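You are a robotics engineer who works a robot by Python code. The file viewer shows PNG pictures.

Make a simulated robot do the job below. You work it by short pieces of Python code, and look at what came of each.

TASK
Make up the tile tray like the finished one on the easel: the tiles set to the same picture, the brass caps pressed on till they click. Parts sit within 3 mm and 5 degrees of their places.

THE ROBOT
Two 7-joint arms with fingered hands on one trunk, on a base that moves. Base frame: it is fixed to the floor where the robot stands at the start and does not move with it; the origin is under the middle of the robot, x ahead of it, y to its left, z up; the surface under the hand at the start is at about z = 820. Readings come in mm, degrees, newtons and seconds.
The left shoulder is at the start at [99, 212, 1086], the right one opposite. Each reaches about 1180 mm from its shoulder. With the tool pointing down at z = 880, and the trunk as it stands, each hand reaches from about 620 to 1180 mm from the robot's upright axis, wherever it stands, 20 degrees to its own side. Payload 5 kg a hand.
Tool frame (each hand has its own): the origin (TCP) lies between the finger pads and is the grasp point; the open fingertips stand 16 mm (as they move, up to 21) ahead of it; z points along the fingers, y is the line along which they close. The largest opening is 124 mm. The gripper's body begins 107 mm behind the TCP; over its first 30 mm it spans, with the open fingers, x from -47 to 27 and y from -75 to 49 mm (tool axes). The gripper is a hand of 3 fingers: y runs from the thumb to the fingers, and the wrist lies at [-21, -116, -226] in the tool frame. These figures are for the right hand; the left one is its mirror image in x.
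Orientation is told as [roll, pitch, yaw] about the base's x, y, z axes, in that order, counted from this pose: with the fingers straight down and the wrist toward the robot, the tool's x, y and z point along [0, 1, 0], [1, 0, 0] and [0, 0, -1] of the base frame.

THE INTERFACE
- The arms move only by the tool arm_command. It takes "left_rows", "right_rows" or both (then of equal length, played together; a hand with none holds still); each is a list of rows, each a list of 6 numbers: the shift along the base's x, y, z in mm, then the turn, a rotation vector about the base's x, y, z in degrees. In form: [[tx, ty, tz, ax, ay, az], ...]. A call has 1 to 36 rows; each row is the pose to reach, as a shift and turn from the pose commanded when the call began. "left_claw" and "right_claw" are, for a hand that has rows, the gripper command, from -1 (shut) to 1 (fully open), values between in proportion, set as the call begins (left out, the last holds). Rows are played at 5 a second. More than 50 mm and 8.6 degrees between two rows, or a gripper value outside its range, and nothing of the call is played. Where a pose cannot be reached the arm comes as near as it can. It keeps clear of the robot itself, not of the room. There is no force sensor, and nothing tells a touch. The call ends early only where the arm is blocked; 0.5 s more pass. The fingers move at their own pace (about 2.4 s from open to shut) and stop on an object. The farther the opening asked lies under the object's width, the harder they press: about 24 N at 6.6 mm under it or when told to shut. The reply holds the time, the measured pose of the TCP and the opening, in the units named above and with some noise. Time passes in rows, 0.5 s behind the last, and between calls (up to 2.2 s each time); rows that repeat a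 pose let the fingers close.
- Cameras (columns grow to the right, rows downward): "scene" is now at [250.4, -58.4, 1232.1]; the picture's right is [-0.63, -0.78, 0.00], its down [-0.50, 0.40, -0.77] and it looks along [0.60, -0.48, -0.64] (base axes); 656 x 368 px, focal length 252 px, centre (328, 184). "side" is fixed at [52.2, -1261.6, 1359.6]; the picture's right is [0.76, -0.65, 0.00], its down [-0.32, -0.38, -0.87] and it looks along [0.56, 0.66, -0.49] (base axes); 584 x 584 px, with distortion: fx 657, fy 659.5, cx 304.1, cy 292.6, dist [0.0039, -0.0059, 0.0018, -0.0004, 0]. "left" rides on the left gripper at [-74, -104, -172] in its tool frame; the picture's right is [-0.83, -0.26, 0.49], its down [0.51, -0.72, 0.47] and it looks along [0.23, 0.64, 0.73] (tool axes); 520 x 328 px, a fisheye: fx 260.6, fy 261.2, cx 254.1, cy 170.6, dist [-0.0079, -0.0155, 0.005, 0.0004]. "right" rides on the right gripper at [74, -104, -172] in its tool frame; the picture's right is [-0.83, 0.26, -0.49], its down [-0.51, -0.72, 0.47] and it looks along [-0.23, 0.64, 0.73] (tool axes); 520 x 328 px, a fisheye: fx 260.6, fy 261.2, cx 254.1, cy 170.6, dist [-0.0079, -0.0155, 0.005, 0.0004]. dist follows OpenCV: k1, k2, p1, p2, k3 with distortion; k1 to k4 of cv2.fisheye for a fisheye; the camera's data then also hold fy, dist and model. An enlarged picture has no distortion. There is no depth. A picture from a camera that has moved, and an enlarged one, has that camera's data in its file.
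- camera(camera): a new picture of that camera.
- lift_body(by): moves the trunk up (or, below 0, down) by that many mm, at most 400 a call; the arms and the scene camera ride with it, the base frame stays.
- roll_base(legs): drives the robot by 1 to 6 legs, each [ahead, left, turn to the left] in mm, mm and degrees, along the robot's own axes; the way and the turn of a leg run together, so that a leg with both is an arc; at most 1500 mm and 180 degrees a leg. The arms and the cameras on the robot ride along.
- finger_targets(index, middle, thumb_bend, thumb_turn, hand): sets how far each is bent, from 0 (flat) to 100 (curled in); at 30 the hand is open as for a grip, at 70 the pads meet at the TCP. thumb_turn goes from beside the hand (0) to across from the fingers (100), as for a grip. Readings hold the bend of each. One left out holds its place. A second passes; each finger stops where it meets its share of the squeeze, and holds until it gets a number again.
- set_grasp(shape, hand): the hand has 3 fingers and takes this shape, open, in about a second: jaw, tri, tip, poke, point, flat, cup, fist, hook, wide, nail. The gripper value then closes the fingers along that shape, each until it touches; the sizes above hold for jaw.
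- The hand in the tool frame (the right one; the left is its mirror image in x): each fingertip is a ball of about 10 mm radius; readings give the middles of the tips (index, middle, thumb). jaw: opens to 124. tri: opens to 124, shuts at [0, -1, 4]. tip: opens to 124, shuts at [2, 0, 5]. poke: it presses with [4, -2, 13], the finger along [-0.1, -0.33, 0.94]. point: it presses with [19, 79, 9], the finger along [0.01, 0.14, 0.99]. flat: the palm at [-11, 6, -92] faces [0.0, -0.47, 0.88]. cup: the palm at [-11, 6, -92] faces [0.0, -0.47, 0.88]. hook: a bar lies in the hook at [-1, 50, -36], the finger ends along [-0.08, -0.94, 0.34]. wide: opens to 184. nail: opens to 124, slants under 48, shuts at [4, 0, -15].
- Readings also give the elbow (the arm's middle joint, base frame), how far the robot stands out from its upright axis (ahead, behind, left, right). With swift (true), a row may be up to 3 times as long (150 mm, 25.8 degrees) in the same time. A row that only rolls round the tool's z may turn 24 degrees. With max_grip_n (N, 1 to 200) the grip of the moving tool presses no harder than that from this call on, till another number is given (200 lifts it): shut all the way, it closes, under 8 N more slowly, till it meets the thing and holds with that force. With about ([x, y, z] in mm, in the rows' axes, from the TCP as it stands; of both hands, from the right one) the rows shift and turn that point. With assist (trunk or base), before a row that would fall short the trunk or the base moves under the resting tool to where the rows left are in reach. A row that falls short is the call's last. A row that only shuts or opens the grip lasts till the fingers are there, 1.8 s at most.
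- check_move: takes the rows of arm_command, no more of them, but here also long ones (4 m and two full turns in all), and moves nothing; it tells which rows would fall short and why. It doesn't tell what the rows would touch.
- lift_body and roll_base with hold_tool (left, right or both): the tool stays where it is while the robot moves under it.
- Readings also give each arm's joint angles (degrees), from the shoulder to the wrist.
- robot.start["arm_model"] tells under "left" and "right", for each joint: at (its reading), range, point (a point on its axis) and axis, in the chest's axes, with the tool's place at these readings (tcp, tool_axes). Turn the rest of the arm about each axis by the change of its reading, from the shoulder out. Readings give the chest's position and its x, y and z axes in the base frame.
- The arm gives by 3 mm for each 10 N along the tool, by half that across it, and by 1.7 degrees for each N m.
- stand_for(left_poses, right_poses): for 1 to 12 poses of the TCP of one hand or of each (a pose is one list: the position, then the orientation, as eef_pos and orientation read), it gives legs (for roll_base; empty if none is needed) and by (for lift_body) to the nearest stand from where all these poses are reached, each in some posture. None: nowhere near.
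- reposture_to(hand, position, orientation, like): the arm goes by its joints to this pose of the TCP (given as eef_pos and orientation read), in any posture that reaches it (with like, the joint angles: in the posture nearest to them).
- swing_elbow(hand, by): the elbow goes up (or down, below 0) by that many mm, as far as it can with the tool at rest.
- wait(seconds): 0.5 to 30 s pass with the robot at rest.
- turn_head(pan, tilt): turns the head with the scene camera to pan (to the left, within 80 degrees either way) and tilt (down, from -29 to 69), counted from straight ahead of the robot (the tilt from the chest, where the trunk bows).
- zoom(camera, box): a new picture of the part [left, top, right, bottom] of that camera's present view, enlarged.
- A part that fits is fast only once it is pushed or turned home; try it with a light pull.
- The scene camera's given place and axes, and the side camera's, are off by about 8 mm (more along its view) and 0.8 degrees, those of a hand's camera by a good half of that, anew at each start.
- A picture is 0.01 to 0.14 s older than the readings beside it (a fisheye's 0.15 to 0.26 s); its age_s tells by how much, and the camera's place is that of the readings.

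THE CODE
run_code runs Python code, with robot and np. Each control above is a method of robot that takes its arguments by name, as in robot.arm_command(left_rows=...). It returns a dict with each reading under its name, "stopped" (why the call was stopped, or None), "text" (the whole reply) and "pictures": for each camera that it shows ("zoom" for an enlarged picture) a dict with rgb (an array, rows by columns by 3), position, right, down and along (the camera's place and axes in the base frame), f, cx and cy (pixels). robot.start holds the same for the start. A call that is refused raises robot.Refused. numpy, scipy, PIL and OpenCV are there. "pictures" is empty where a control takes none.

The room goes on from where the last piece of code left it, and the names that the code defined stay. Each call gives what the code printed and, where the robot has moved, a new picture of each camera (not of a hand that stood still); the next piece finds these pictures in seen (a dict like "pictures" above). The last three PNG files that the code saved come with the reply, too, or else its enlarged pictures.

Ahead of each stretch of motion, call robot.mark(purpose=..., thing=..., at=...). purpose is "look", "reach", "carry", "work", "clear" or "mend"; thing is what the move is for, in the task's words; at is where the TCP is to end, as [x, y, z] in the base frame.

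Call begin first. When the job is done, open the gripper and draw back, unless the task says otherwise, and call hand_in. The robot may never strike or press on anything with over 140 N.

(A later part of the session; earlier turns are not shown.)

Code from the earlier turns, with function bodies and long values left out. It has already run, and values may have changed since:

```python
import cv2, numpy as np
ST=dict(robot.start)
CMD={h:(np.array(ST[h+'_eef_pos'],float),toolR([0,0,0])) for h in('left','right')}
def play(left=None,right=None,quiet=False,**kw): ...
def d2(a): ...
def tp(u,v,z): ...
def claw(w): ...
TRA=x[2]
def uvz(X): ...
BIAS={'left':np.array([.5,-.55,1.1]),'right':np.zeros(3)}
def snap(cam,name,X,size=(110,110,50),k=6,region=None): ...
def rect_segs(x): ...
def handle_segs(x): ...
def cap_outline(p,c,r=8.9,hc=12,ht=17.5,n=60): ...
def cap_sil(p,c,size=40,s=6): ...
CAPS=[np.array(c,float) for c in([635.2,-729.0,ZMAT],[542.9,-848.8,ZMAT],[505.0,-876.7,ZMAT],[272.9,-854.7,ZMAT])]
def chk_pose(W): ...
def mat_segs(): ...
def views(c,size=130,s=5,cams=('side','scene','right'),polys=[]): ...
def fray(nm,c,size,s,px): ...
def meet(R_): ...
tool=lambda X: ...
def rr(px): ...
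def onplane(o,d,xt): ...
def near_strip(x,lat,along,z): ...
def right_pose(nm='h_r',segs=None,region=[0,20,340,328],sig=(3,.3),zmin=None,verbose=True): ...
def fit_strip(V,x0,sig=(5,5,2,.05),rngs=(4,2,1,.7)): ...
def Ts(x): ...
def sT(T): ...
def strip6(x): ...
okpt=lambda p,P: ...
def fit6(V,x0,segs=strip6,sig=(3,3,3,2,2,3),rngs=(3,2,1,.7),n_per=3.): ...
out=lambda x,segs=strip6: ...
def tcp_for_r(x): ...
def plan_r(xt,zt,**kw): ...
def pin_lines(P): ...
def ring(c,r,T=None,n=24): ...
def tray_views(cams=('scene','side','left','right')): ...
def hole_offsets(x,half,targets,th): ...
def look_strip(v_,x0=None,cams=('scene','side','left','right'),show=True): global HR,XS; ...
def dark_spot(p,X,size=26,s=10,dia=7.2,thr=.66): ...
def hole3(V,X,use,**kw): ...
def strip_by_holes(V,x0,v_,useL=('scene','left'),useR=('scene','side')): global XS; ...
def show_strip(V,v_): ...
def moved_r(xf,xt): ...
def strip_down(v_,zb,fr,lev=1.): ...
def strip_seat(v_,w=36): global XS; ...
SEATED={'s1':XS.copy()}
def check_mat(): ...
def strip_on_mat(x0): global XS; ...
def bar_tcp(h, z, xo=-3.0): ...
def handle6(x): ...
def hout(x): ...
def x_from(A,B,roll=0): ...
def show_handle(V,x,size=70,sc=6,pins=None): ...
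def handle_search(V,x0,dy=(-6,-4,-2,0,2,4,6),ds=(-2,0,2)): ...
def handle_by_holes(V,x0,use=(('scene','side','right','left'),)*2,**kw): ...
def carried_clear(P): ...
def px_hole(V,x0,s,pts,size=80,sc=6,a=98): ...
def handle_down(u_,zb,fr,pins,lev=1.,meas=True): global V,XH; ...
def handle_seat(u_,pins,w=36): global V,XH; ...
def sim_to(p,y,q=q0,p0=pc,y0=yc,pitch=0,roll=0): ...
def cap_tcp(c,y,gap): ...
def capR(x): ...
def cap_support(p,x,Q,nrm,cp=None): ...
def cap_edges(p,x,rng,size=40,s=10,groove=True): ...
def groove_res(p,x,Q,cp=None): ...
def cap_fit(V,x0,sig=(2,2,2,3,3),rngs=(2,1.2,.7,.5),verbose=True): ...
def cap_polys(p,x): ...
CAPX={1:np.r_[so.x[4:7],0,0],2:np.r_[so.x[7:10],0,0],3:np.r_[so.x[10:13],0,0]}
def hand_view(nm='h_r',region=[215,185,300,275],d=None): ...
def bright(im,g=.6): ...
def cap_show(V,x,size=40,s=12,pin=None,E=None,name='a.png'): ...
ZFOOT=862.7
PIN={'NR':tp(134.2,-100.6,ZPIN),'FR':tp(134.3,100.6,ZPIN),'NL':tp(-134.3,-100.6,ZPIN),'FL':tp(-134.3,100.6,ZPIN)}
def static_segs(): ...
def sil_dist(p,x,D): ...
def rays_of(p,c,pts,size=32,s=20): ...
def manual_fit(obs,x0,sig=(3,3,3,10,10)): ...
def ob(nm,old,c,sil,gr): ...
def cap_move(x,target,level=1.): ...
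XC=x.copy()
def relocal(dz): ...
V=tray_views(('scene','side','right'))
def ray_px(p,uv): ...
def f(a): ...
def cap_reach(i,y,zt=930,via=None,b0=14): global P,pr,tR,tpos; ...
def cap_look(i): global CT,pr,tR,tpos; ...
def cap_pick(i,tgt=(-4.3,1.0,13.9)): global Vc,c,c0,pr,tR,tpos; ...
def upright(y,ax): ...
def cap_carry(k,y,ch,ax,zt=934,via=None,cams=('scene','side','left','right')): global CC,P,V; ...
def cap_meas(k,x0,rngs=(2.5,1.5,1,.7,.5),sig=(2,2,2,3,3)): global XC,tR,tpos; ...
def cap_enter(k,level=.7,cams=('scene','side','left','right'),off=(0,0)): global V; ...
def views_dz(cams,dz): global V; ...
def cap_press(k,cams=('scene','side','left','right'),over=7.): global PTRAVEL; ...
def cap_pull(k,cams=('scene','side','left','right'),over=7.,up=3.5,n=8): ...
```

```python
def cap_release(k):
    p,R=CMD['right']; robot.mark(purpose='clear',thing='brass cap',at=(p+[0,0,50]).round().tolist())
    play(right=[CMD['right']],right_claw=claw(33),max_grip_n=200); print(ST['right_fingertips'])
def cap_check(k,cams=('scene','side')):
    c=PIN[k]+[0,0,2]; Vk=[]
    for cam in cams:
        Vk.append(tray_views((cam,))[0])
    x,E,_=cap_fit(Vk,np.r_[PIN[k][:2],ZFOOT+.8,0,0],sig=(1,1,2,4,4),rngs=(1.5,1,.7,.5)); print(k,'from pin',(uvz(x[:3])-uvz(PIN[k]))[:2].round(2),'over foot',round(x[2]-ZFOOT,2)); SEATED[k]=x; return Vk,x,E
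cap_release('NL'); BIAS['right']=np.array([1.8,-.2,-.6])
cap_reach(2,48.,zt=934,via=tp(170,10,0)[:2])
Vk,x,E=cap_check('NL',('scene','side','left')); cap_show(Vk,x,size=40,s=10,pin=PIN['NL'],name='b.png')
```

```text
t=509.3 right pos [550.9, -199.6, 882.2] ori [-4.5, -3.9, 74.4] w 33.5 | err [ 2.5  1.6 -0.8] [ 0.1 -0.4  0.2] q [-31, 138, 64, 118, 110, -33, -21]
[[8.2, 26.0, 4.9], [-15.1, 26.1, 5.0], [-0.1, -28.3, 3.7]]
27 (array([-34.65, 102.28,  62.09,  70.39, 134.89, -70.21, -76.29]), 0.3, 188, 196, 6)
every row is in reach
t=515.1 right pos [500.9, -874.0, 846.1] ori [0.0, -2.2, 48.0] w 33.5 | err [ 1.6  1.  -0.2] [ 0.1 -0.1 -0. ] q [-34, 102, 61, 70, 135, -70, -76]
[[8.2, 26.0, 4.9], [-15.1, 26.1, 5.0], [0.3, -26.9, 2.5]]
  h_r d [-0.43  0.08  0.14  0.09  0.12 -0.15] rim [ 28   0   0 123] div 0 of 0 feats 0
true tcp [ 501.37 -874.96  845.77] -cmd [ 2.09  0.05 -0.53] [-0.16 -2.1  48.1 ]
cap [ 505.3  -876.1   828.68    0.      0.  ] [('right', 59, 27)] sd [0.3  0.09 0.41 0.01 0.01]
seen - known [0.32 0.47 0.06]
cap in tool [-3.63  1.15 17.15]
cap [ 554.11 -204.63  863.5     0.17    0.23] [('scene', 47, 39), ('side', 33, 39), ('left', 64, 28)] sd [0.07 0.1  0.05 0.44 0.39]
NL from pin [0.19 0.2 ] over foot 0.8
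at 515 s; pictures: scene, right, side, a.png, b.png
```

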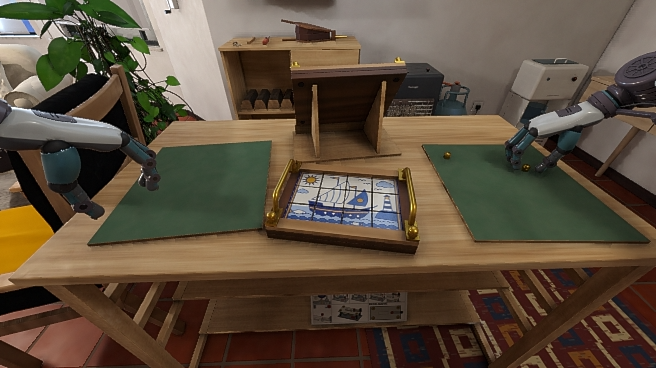

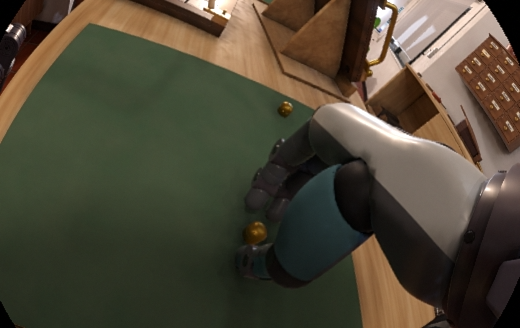

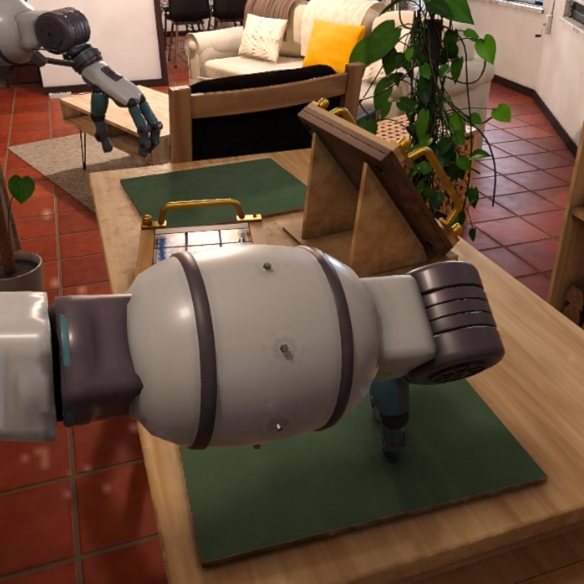

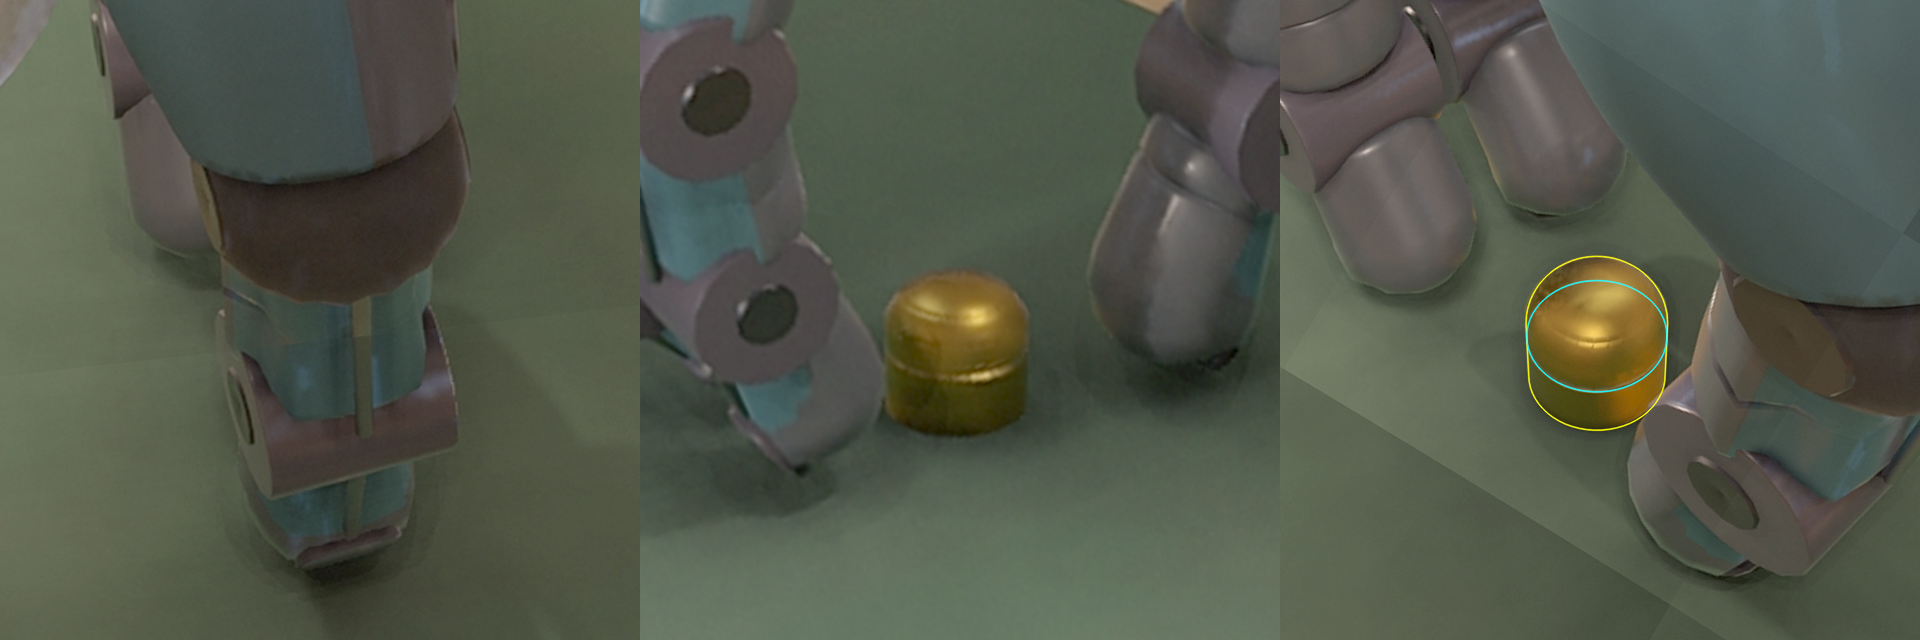

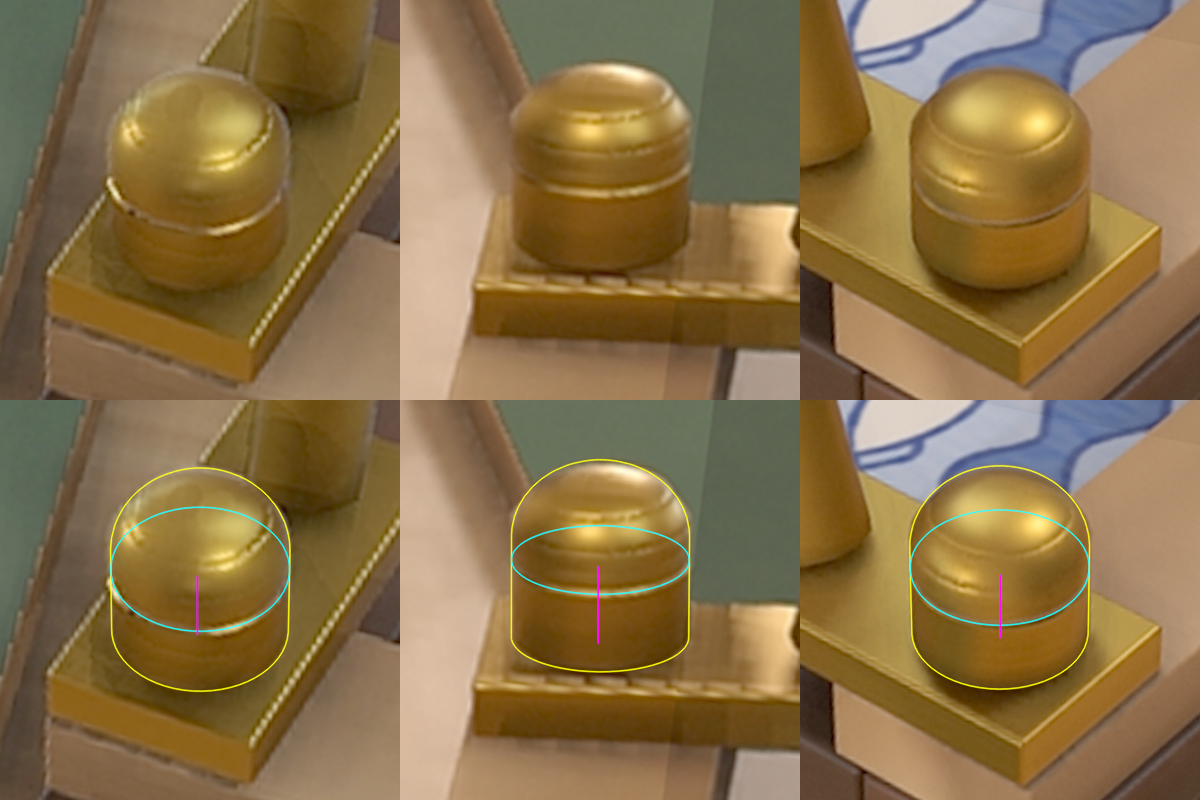

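```python
BIAS['right']=np.array([2.1,0,-1.])
x=cap_pick(2,tgt=(-4.3,1.0,14.2))
```

```text
shift [-0.33  0.63 -2.95]
t=517.6 right pos [500.3, -873.4, 845.6] ori [-0.1, -2.0, 48.0] w 6.5 | err [1.3 1.  2.2] [-0.1 -0.1 -0. ] q [-34, 102, 61, 71, 135, -70, -76]
[[9.3, 8.5, 4.8], [-14.6, 10.8, 5.5], [0.0, -21.4, 3.2]]
t=519.4 right pos [500.2, -874.7, 856.3] ori [-0.1, -2.1, 48.0] w 4.7 | err [ 1.2 -0.3 -1.1] [ 0.  -0.1 -0. ] q [-33, 102, 61, 71, 135, -71, -76]
[[8.2, 11.4, 5.4], [-16.3, 10.5, 5.0], [-0.3, -17.9, 3.3]]
  h_r d [-1.89  0.77  0.66  0.08  0.08 -0.15] rim [ 27   0   0 123] div 0 of 0 feats 0
true tcp [ 500.33 -873.97  854.85] -cmd [ 1.37  0.42 -2.5 ] [-0.13 -2.07 48.11]
cap [ 503.17 -876.39  839.75    4.4     2.15] [('side', 0, 0), ('scene', 17, 11), ('right', 26, 17)] sd [0.16 0.16 0.14 1.08 0.89]
cap in tool [-3.7  -0.45 15.1 ] [ -4.67   0.22 -57.1 ]
at 519 s; pictures: scene, right, side, a.png
```

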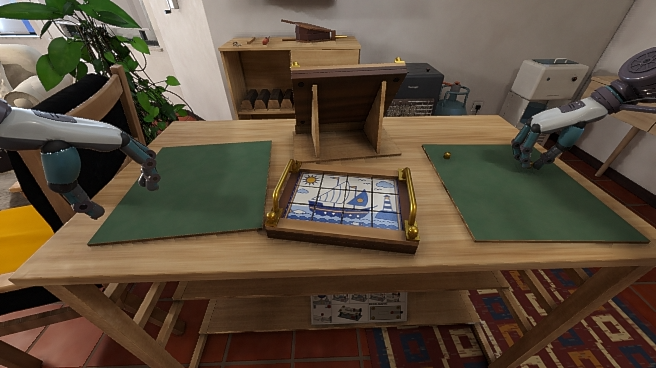

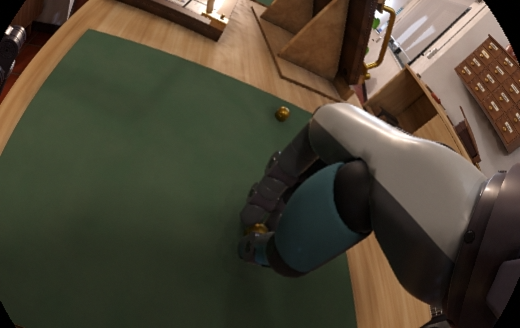

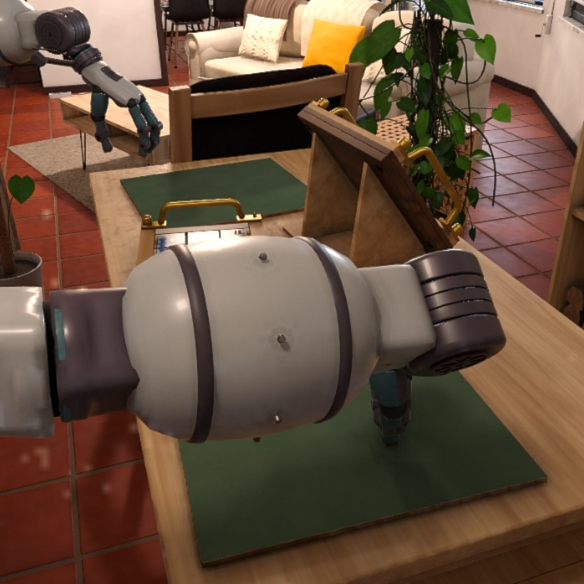

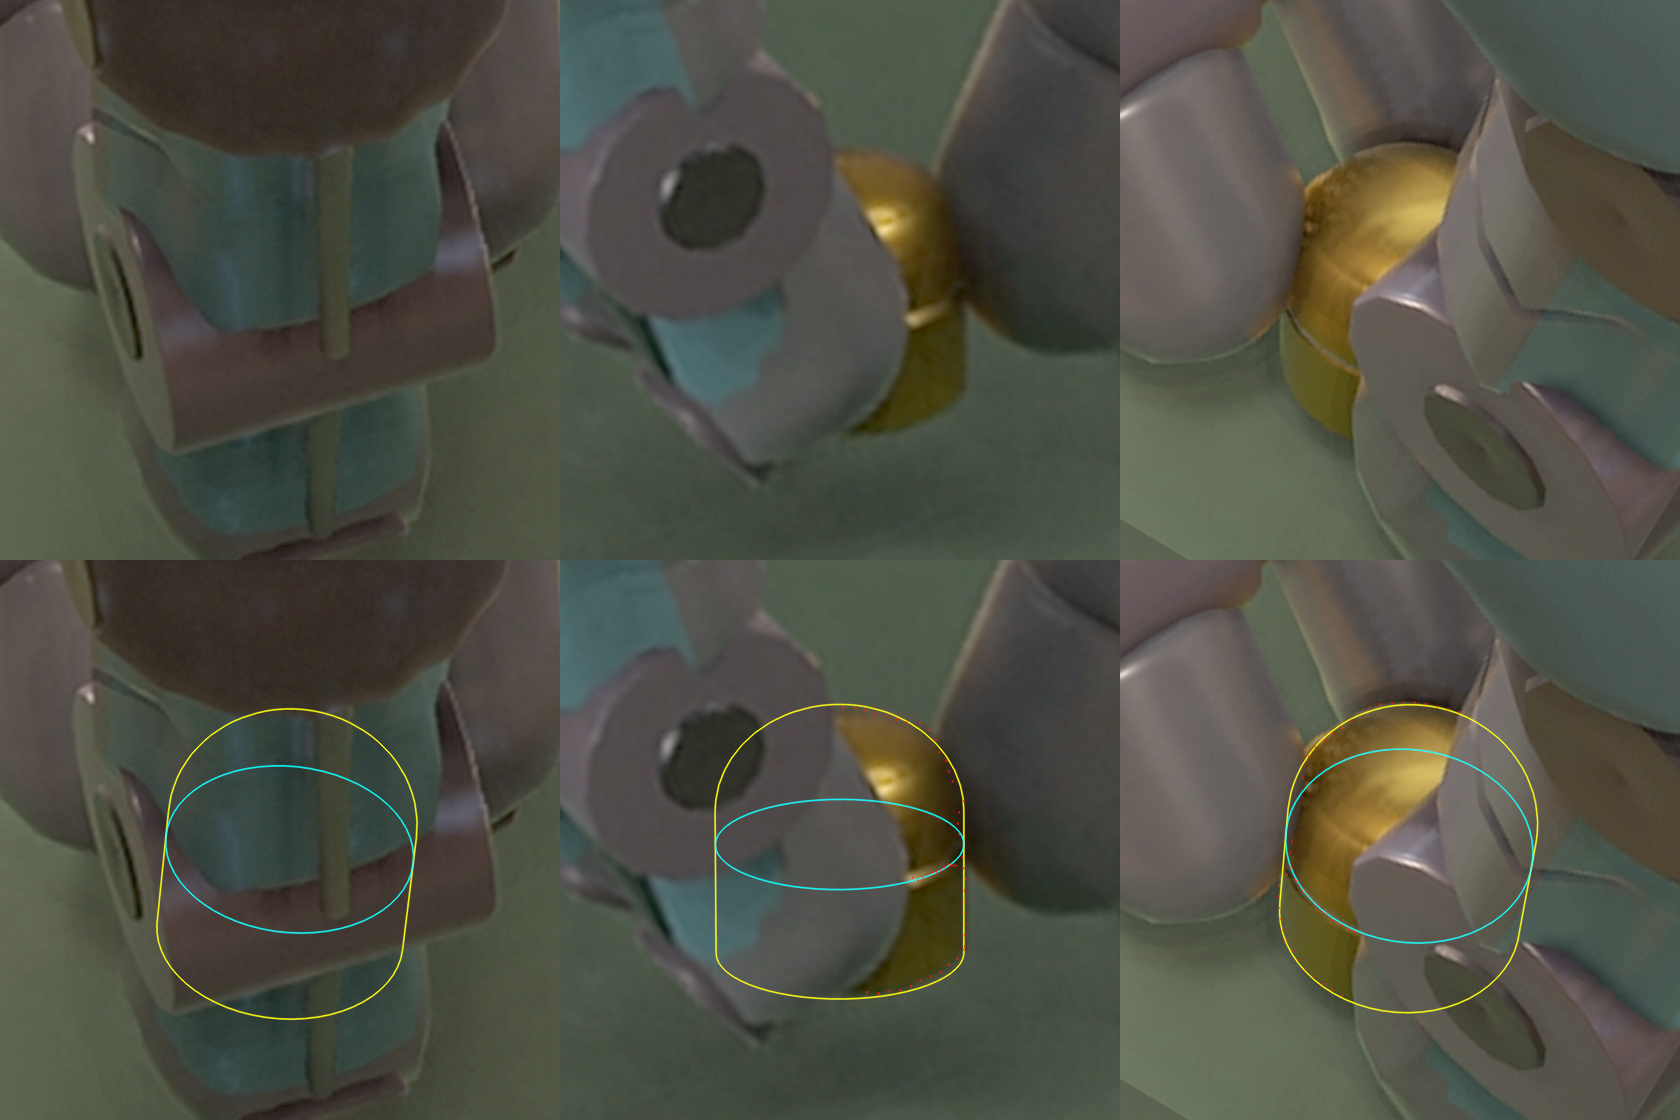

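```python
BIAS['right']=np.array([1.,-.2,-.8])
cap_carry('FR',51.,(-4.,-1.,15.7),(-4.7,1.2,-57.1),zt=922,cams=('scene','side','right'))
```

```text
20 (array([-27.17, 112.47,  60.37, 106.45, 114.78, -47.29, -34.45]), 0.3, 111, 210, 5) [-4.7 -1.2 51. ]
every row is in reach
t=523.9 right pos [588.5, -533.4, 895.5] ori [-4.6, -1.2, 51.1] w 4.5 | err [ 3.3  0.6 -0.6] [0.1 0.1 0.1] q [-28, 113, 61, 106, 115, -47, -35]
[[8.8, 9.0, 5.0], [-15.9, 9.2, 4.4], [1.1, -16.9, 3.6]]
  h_right d [ 1.15 -0.07 -0.2  -0.03  0.07 -0.04] rim [37 12 41 17 52 77 45 35] div 69 of 91 feats 183
cap [ 592.35 -537.7   880.38   -1.41    1.42] [('scene', 28, 11), ('side', 20, 10), ('right', 24, 18)] sd [0.15 0.16 0.09 0.92 0.81]
from pin [-1.56  1.95  9.38] over foot 17.68 in tool [-4.54  0.63 16.39] [ -5.    3.2 -57. ] tcp-cmd [ 1.96 -0.74  0.19]
at 524 s; pictures: scene, right, side, a.png
```

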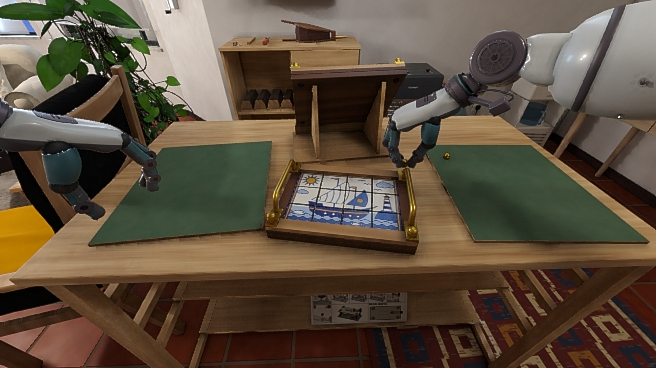

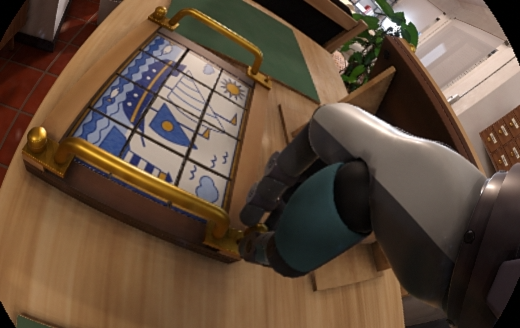

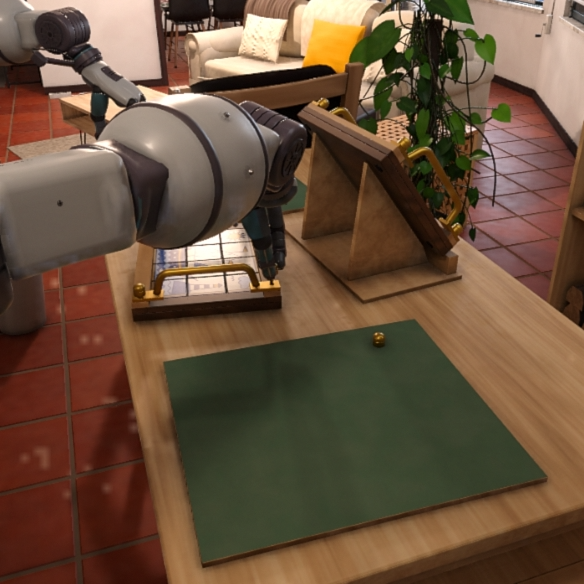

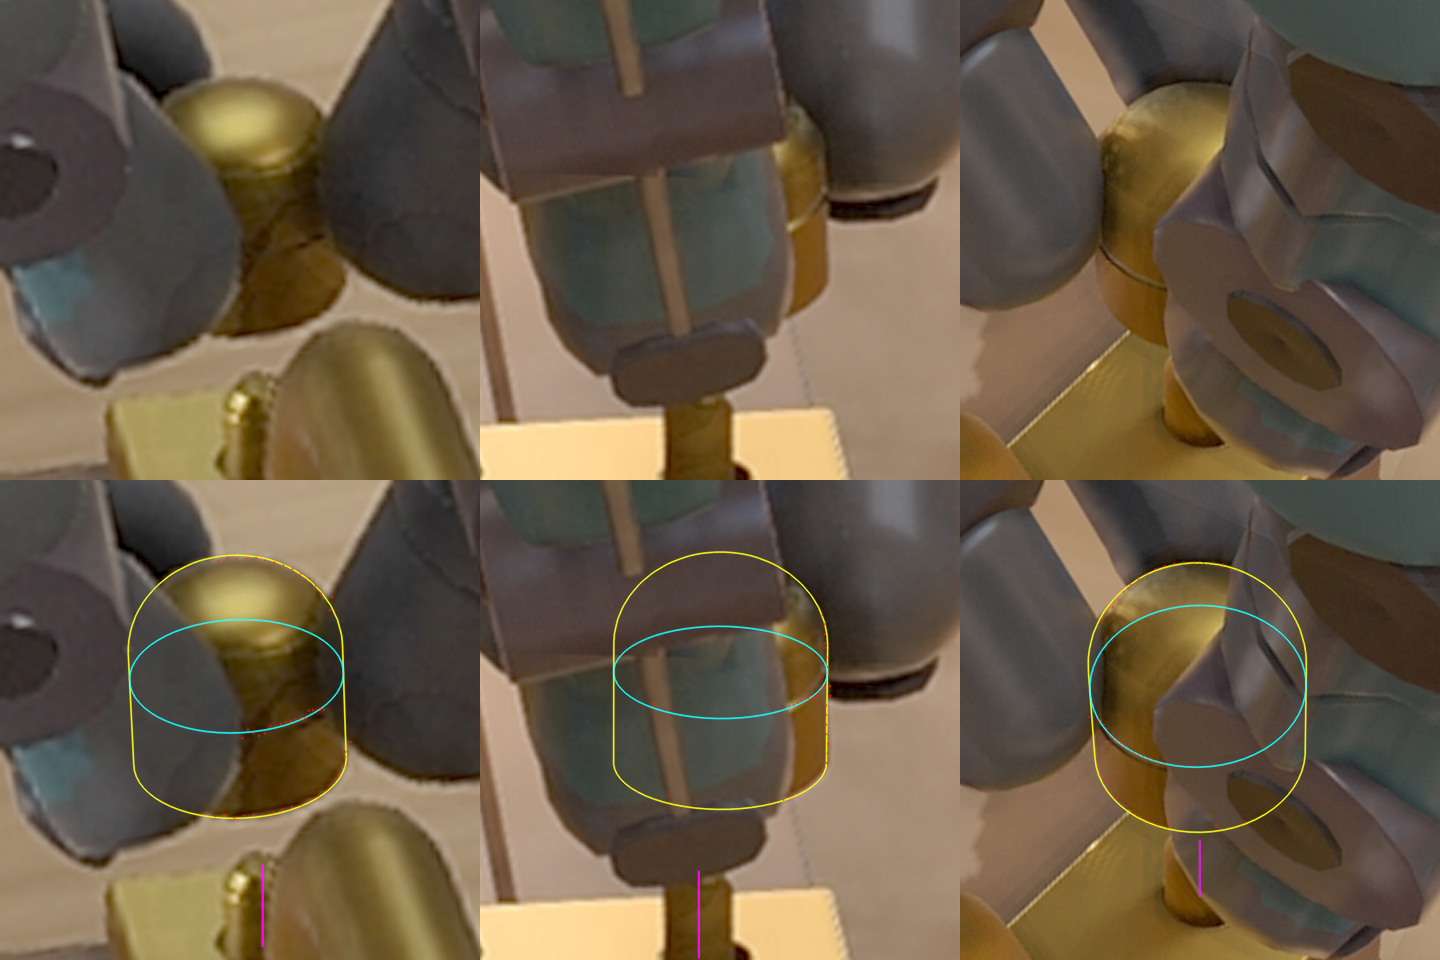

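```python
BIAS['right']=np.array([1.9,-.7,0.])
C3=('scene','side','right')
cap_enter('FR',cams=C3,off=(-.25,0))
```

```text
t=526.0 right pos [584.7, -533.3, 883.0] ori [-5.0, -2.8, 51.2] w 4.7 | err [ 2.1  1.1 -0.7] [ 0.1 -0.2  0.1] q [-31, 111, 63, 107, 114, -46, -35]
[[8.8, 9.0, 5.0], [-15.9, 9.2, 4.4], [1.1, -16.9, 3.6]]
  h_right d [-1.51 -0.67 -1.12 -0.02  0.3  -0.21] rim [41 10 41 16 37 77 40 32] div 66 of 88 feats 166
cap [ 589.86 -537.45  867.79    0.05    0.62] [('scene', 11, 1), ('side', 13, 14), ('right', 7, 18)] sd [0.17 0.14 0.11 0.79 0.89]
from pin [-0.5  -0.31 -3.21] over foot 5.09 in tool [-4.93  1.14 17.45] [ -5.7   3.  -56.9] tcp-cmd [ 1.02 -0.47  0.96]
at 526 s; pictures: scene, right, side, a.png
```

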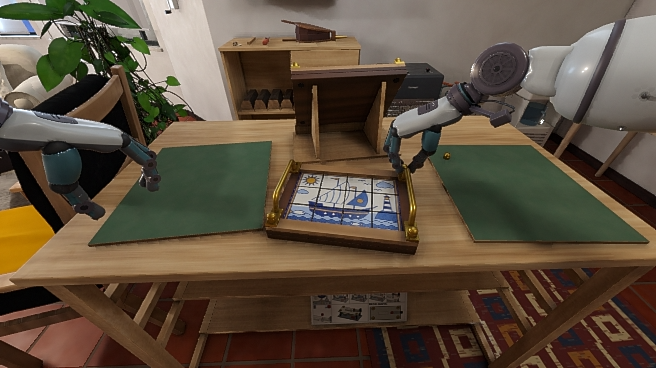

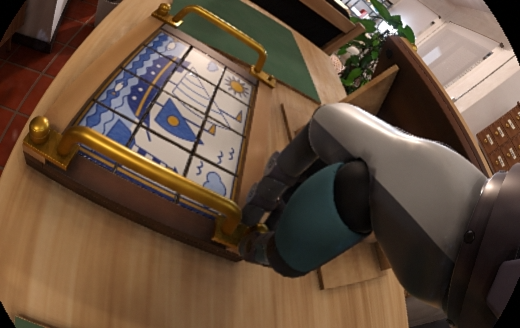

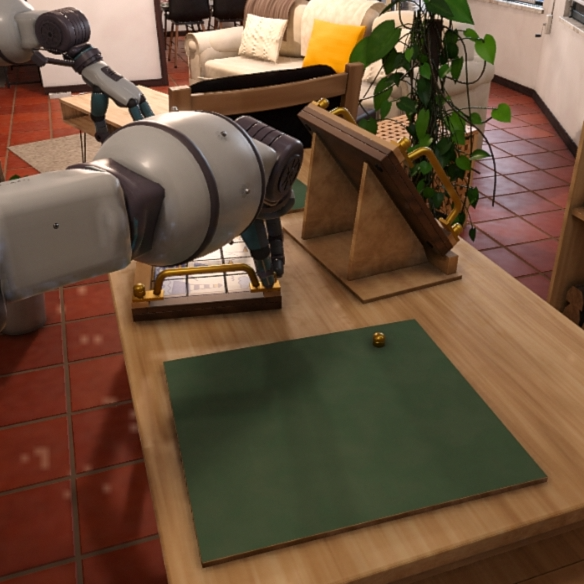

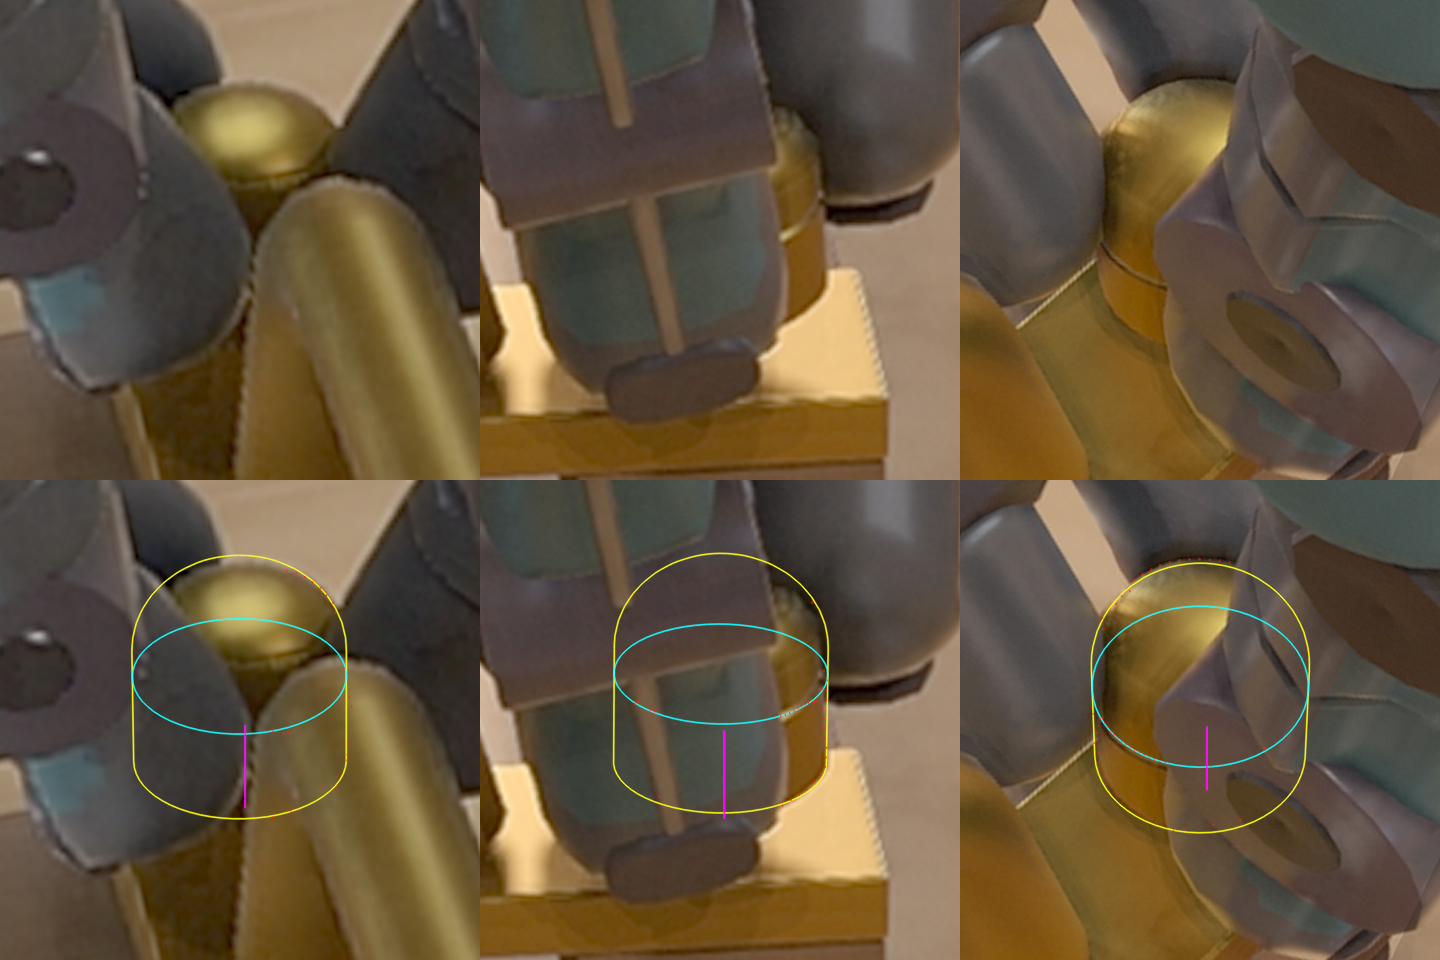

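```python
BIAS['right']=np.array([1.2,-.5,.3])
cap_press('FR',cams=C3)
```

```text
t=528.0 right pos [584.3, -533.8, 876.7] ori [-5.2, -2.7, 51.2] w 4.6 | err [1.7 0.6 4.3] [-0.1 -0.3  0.1] q [-31, 111, 62, 107, 114, -45, -36]
[[7.6, 4.7, 2.5], [-16.5, 10.9, 4.9], [-2.9, -16.1, 3.1]]
  h_right d [-3.5   0.23  0.79  0.03  0.47 -0.3 ] rim [40  7 41 13 45 75 36 28] div 69 of 93 feats 162
cap [ 590.02 -537.74  863.27   -0.1     1.31] [('scene', 19, 5), ('side', 14, 10), ('right', 23, 9)] sd [0.15 0.15 0.1  0.87 0.82]
from pin [-0.34 -0.03 -7.73] over foot 0.57 in tool [-6.1   0.91 15.19] [ -6.3   3.7 -56.8] tcp-cmd [0.61 0.12 5.35]
at 528 s; pictures: scene, right, side, a.png
```

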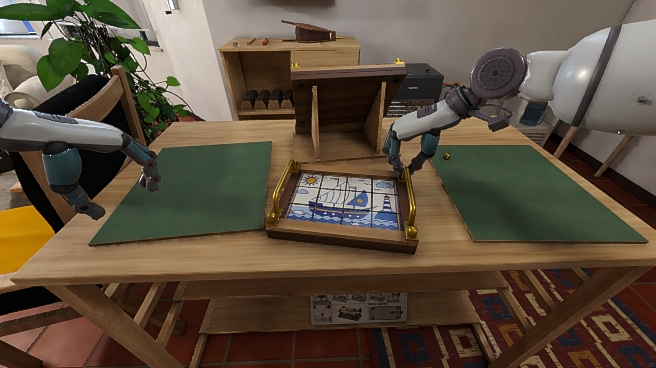

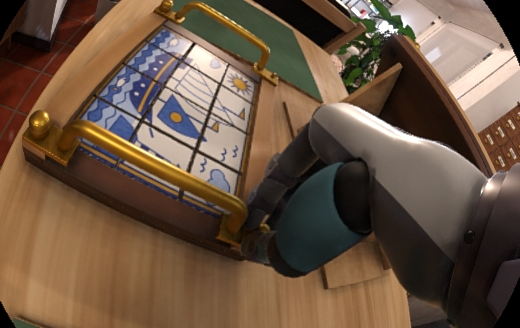

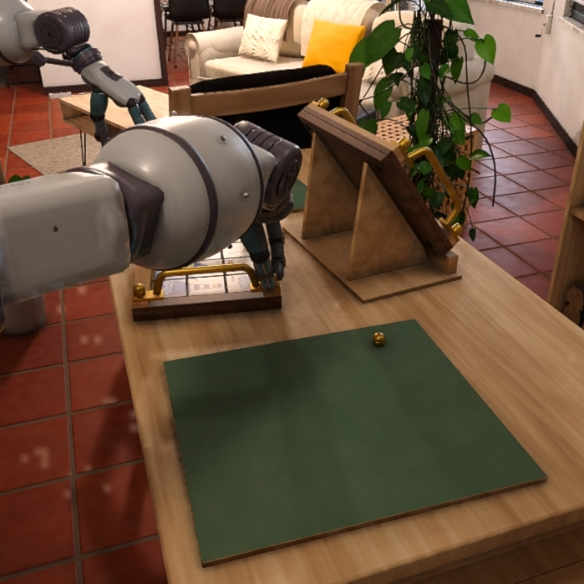

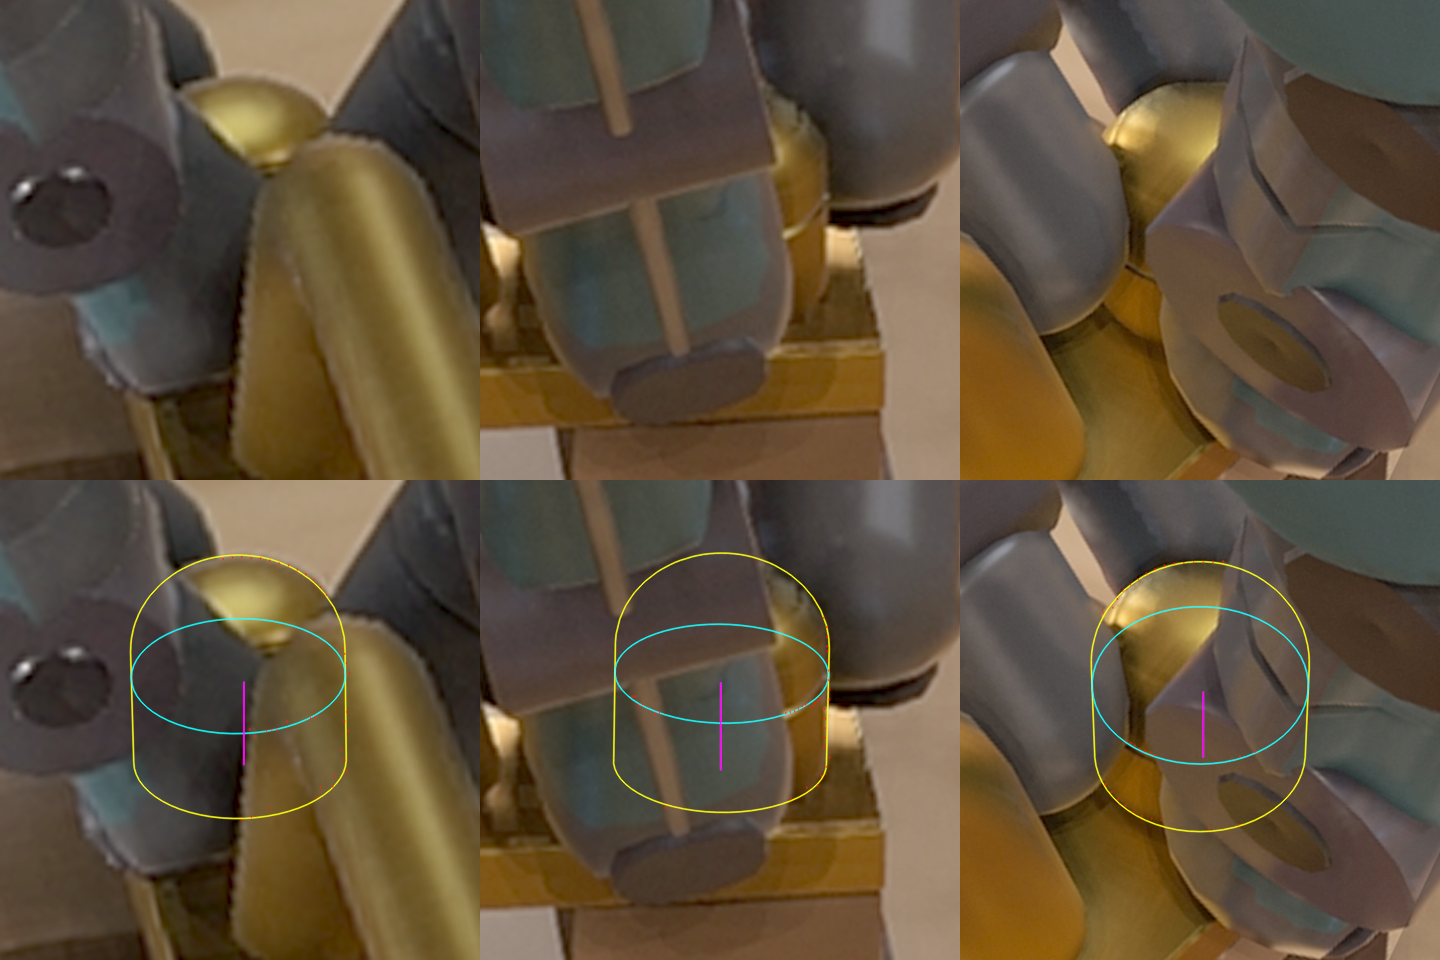

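```python
cap_pull('FR',cams=C3,over=6.,up=3.5)
```

```text
t=529.7 right pos [584.3, -534.3, 879.9] ori [-4.9, -2.6, 51.2] w 4.6 | err [ 1.7  0.1 -2. ] [-0.  -0.   0.1] q [-31, 111, 62, 107, 114, -45, -36]
[[9.1, 7.9, 3.5], [-16.0, 11.7, 5.3], [-0.2, -16.1, 4.0]]
  h_right d [-1.86  1.13  0.43 -0.01  0.15 -0.17] rim [40  7 41 14 44 75 37 29] div 65 of 90 feats 161
cap [ 589.99 -537.72  863.32    0.05    2.48] [('scene', 16, 4), ('side', 14, 10), ('right', 24, 13)] sd [0.2  0.18 0.1  0.93 1.05]
from pin [-0.34 -0.06 -7.68] over foot 0.62 in tool [-5.28  1.75 17.03] [ -7.    4.1 -56.7] tcp-cmd [ 0.58 -1.01 -2.18]
at 530 s; pictures: scene, side, a.png
```

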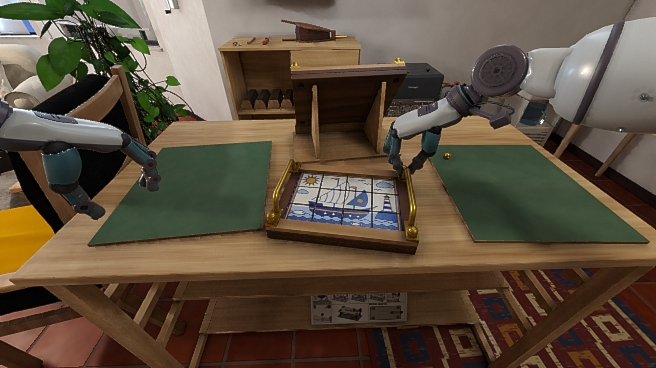

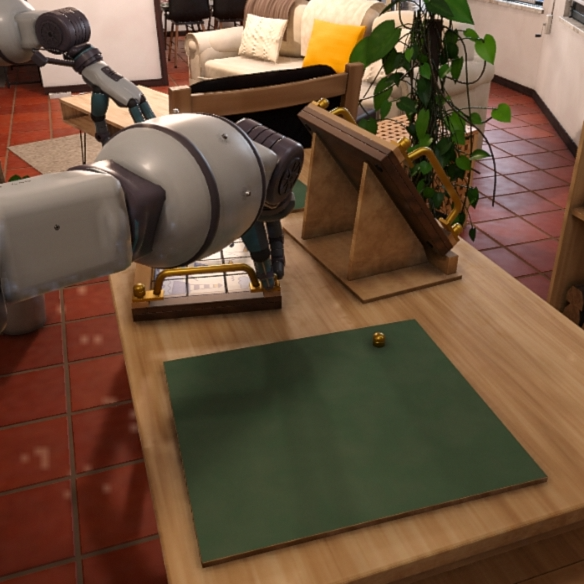

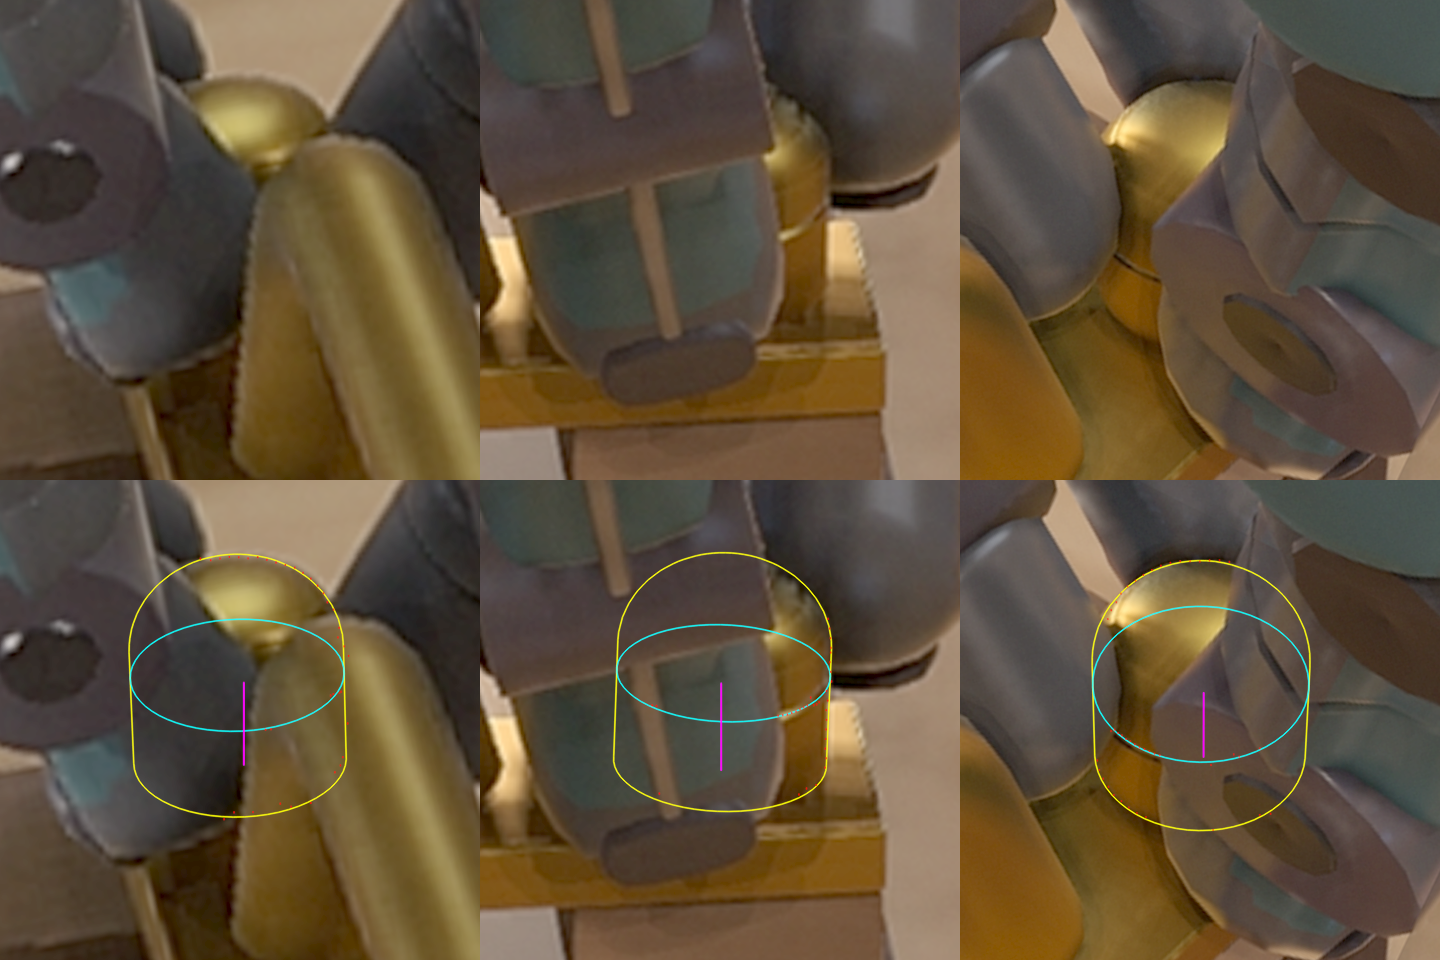

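```python
c=CAPS[0]+[0,0,9]; V0=[snap('side','h_sd',c,(50,50,50)),snap('scene','h_sc',c,(50,50,50))]
x,E,_=cap_fit(V0,np.r_[CAPS[0]+[0,0,.8],0,0],sig=(2,2,.5,.01,.01)); CAPX[0]=x.copy()
cap_release('FR'); BIAS['right']=np.array([2.,-.1,-.8])
cap_reach(0,42.,zt=916,b0=18)
Vk,x,E=cap_check('FR',('scene','side')); cap_show(Vk,x,size=40,s=10,pin=PIN['FR'],name='b.png')
```

```text
cap [ 635.44 -728.67  828.58    0.      0.  ] [('side', 47, 50), ('scene', 71, 44)] sd [0.05 0.05 0.05 0.01 0.01]
t=531.4 right pos [584.2, -533.1, 880.9] ori [-4.9, -2.7, 51.1] w 31.6 | err [ 1.6  1.3 -1. ] [ 0.1 -0.1  0. ] q [-31, 111, 62, 107, 114, -45, -35]
[[8.0, 26.1, 5.3], [-15.5, 26.3, 4.9], [-0.8, -27.7, 4.1]]
16 (array([-38.76, 112.97,  64.92,  78.75, 129.71, -54.23, -55.36]), 0.3, 53, 199, 5)
every row is in reach
t=534.9 right pos [632.0, -725.9, 847.3] ori [-0.2, -2.2, 42.2] w 31.9 | err [2.3 0.9 0.8] [-0.  -0.3  0.2] q [-37, 113, 63, 79, 130, -54, -56]
[[8.0, 26.1, 5.3], [-15.5, 26.3, 4.9], [-0.8, -27.7, 4.1]]
  h_r d [ 0.57  0.99 -0.19  0.08  0.02 -0.2 ] rim [16  0  0 51] div 0 of 0 feats 0
true tcp [ 632.1  -727.91  845.84] -cmd [ 2.39 -1.09 -0.66] [-0.13 -2.02 42.17]
cap [ 635.39 -729.29  828.66    0.      0.  ] [('right', 63, 29)] sd [0.3  0.06 0.4  0.01 0.01]
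seen - known [-0.05 -0.62  0.09]
cap in tool [-3.2   0.91 17.23]
cap [ 589.91 -537.9   863.03    0.58    1.9 ] [('scene', 52, 25), ('side', 0, 0)] sd [0.69 0.62 0.59 0.84 1.  ]
FR from pin [-0.14 -0.04] over foot 0.33
at 535 s; pictures: scene, right, side, a.png, b.png
```

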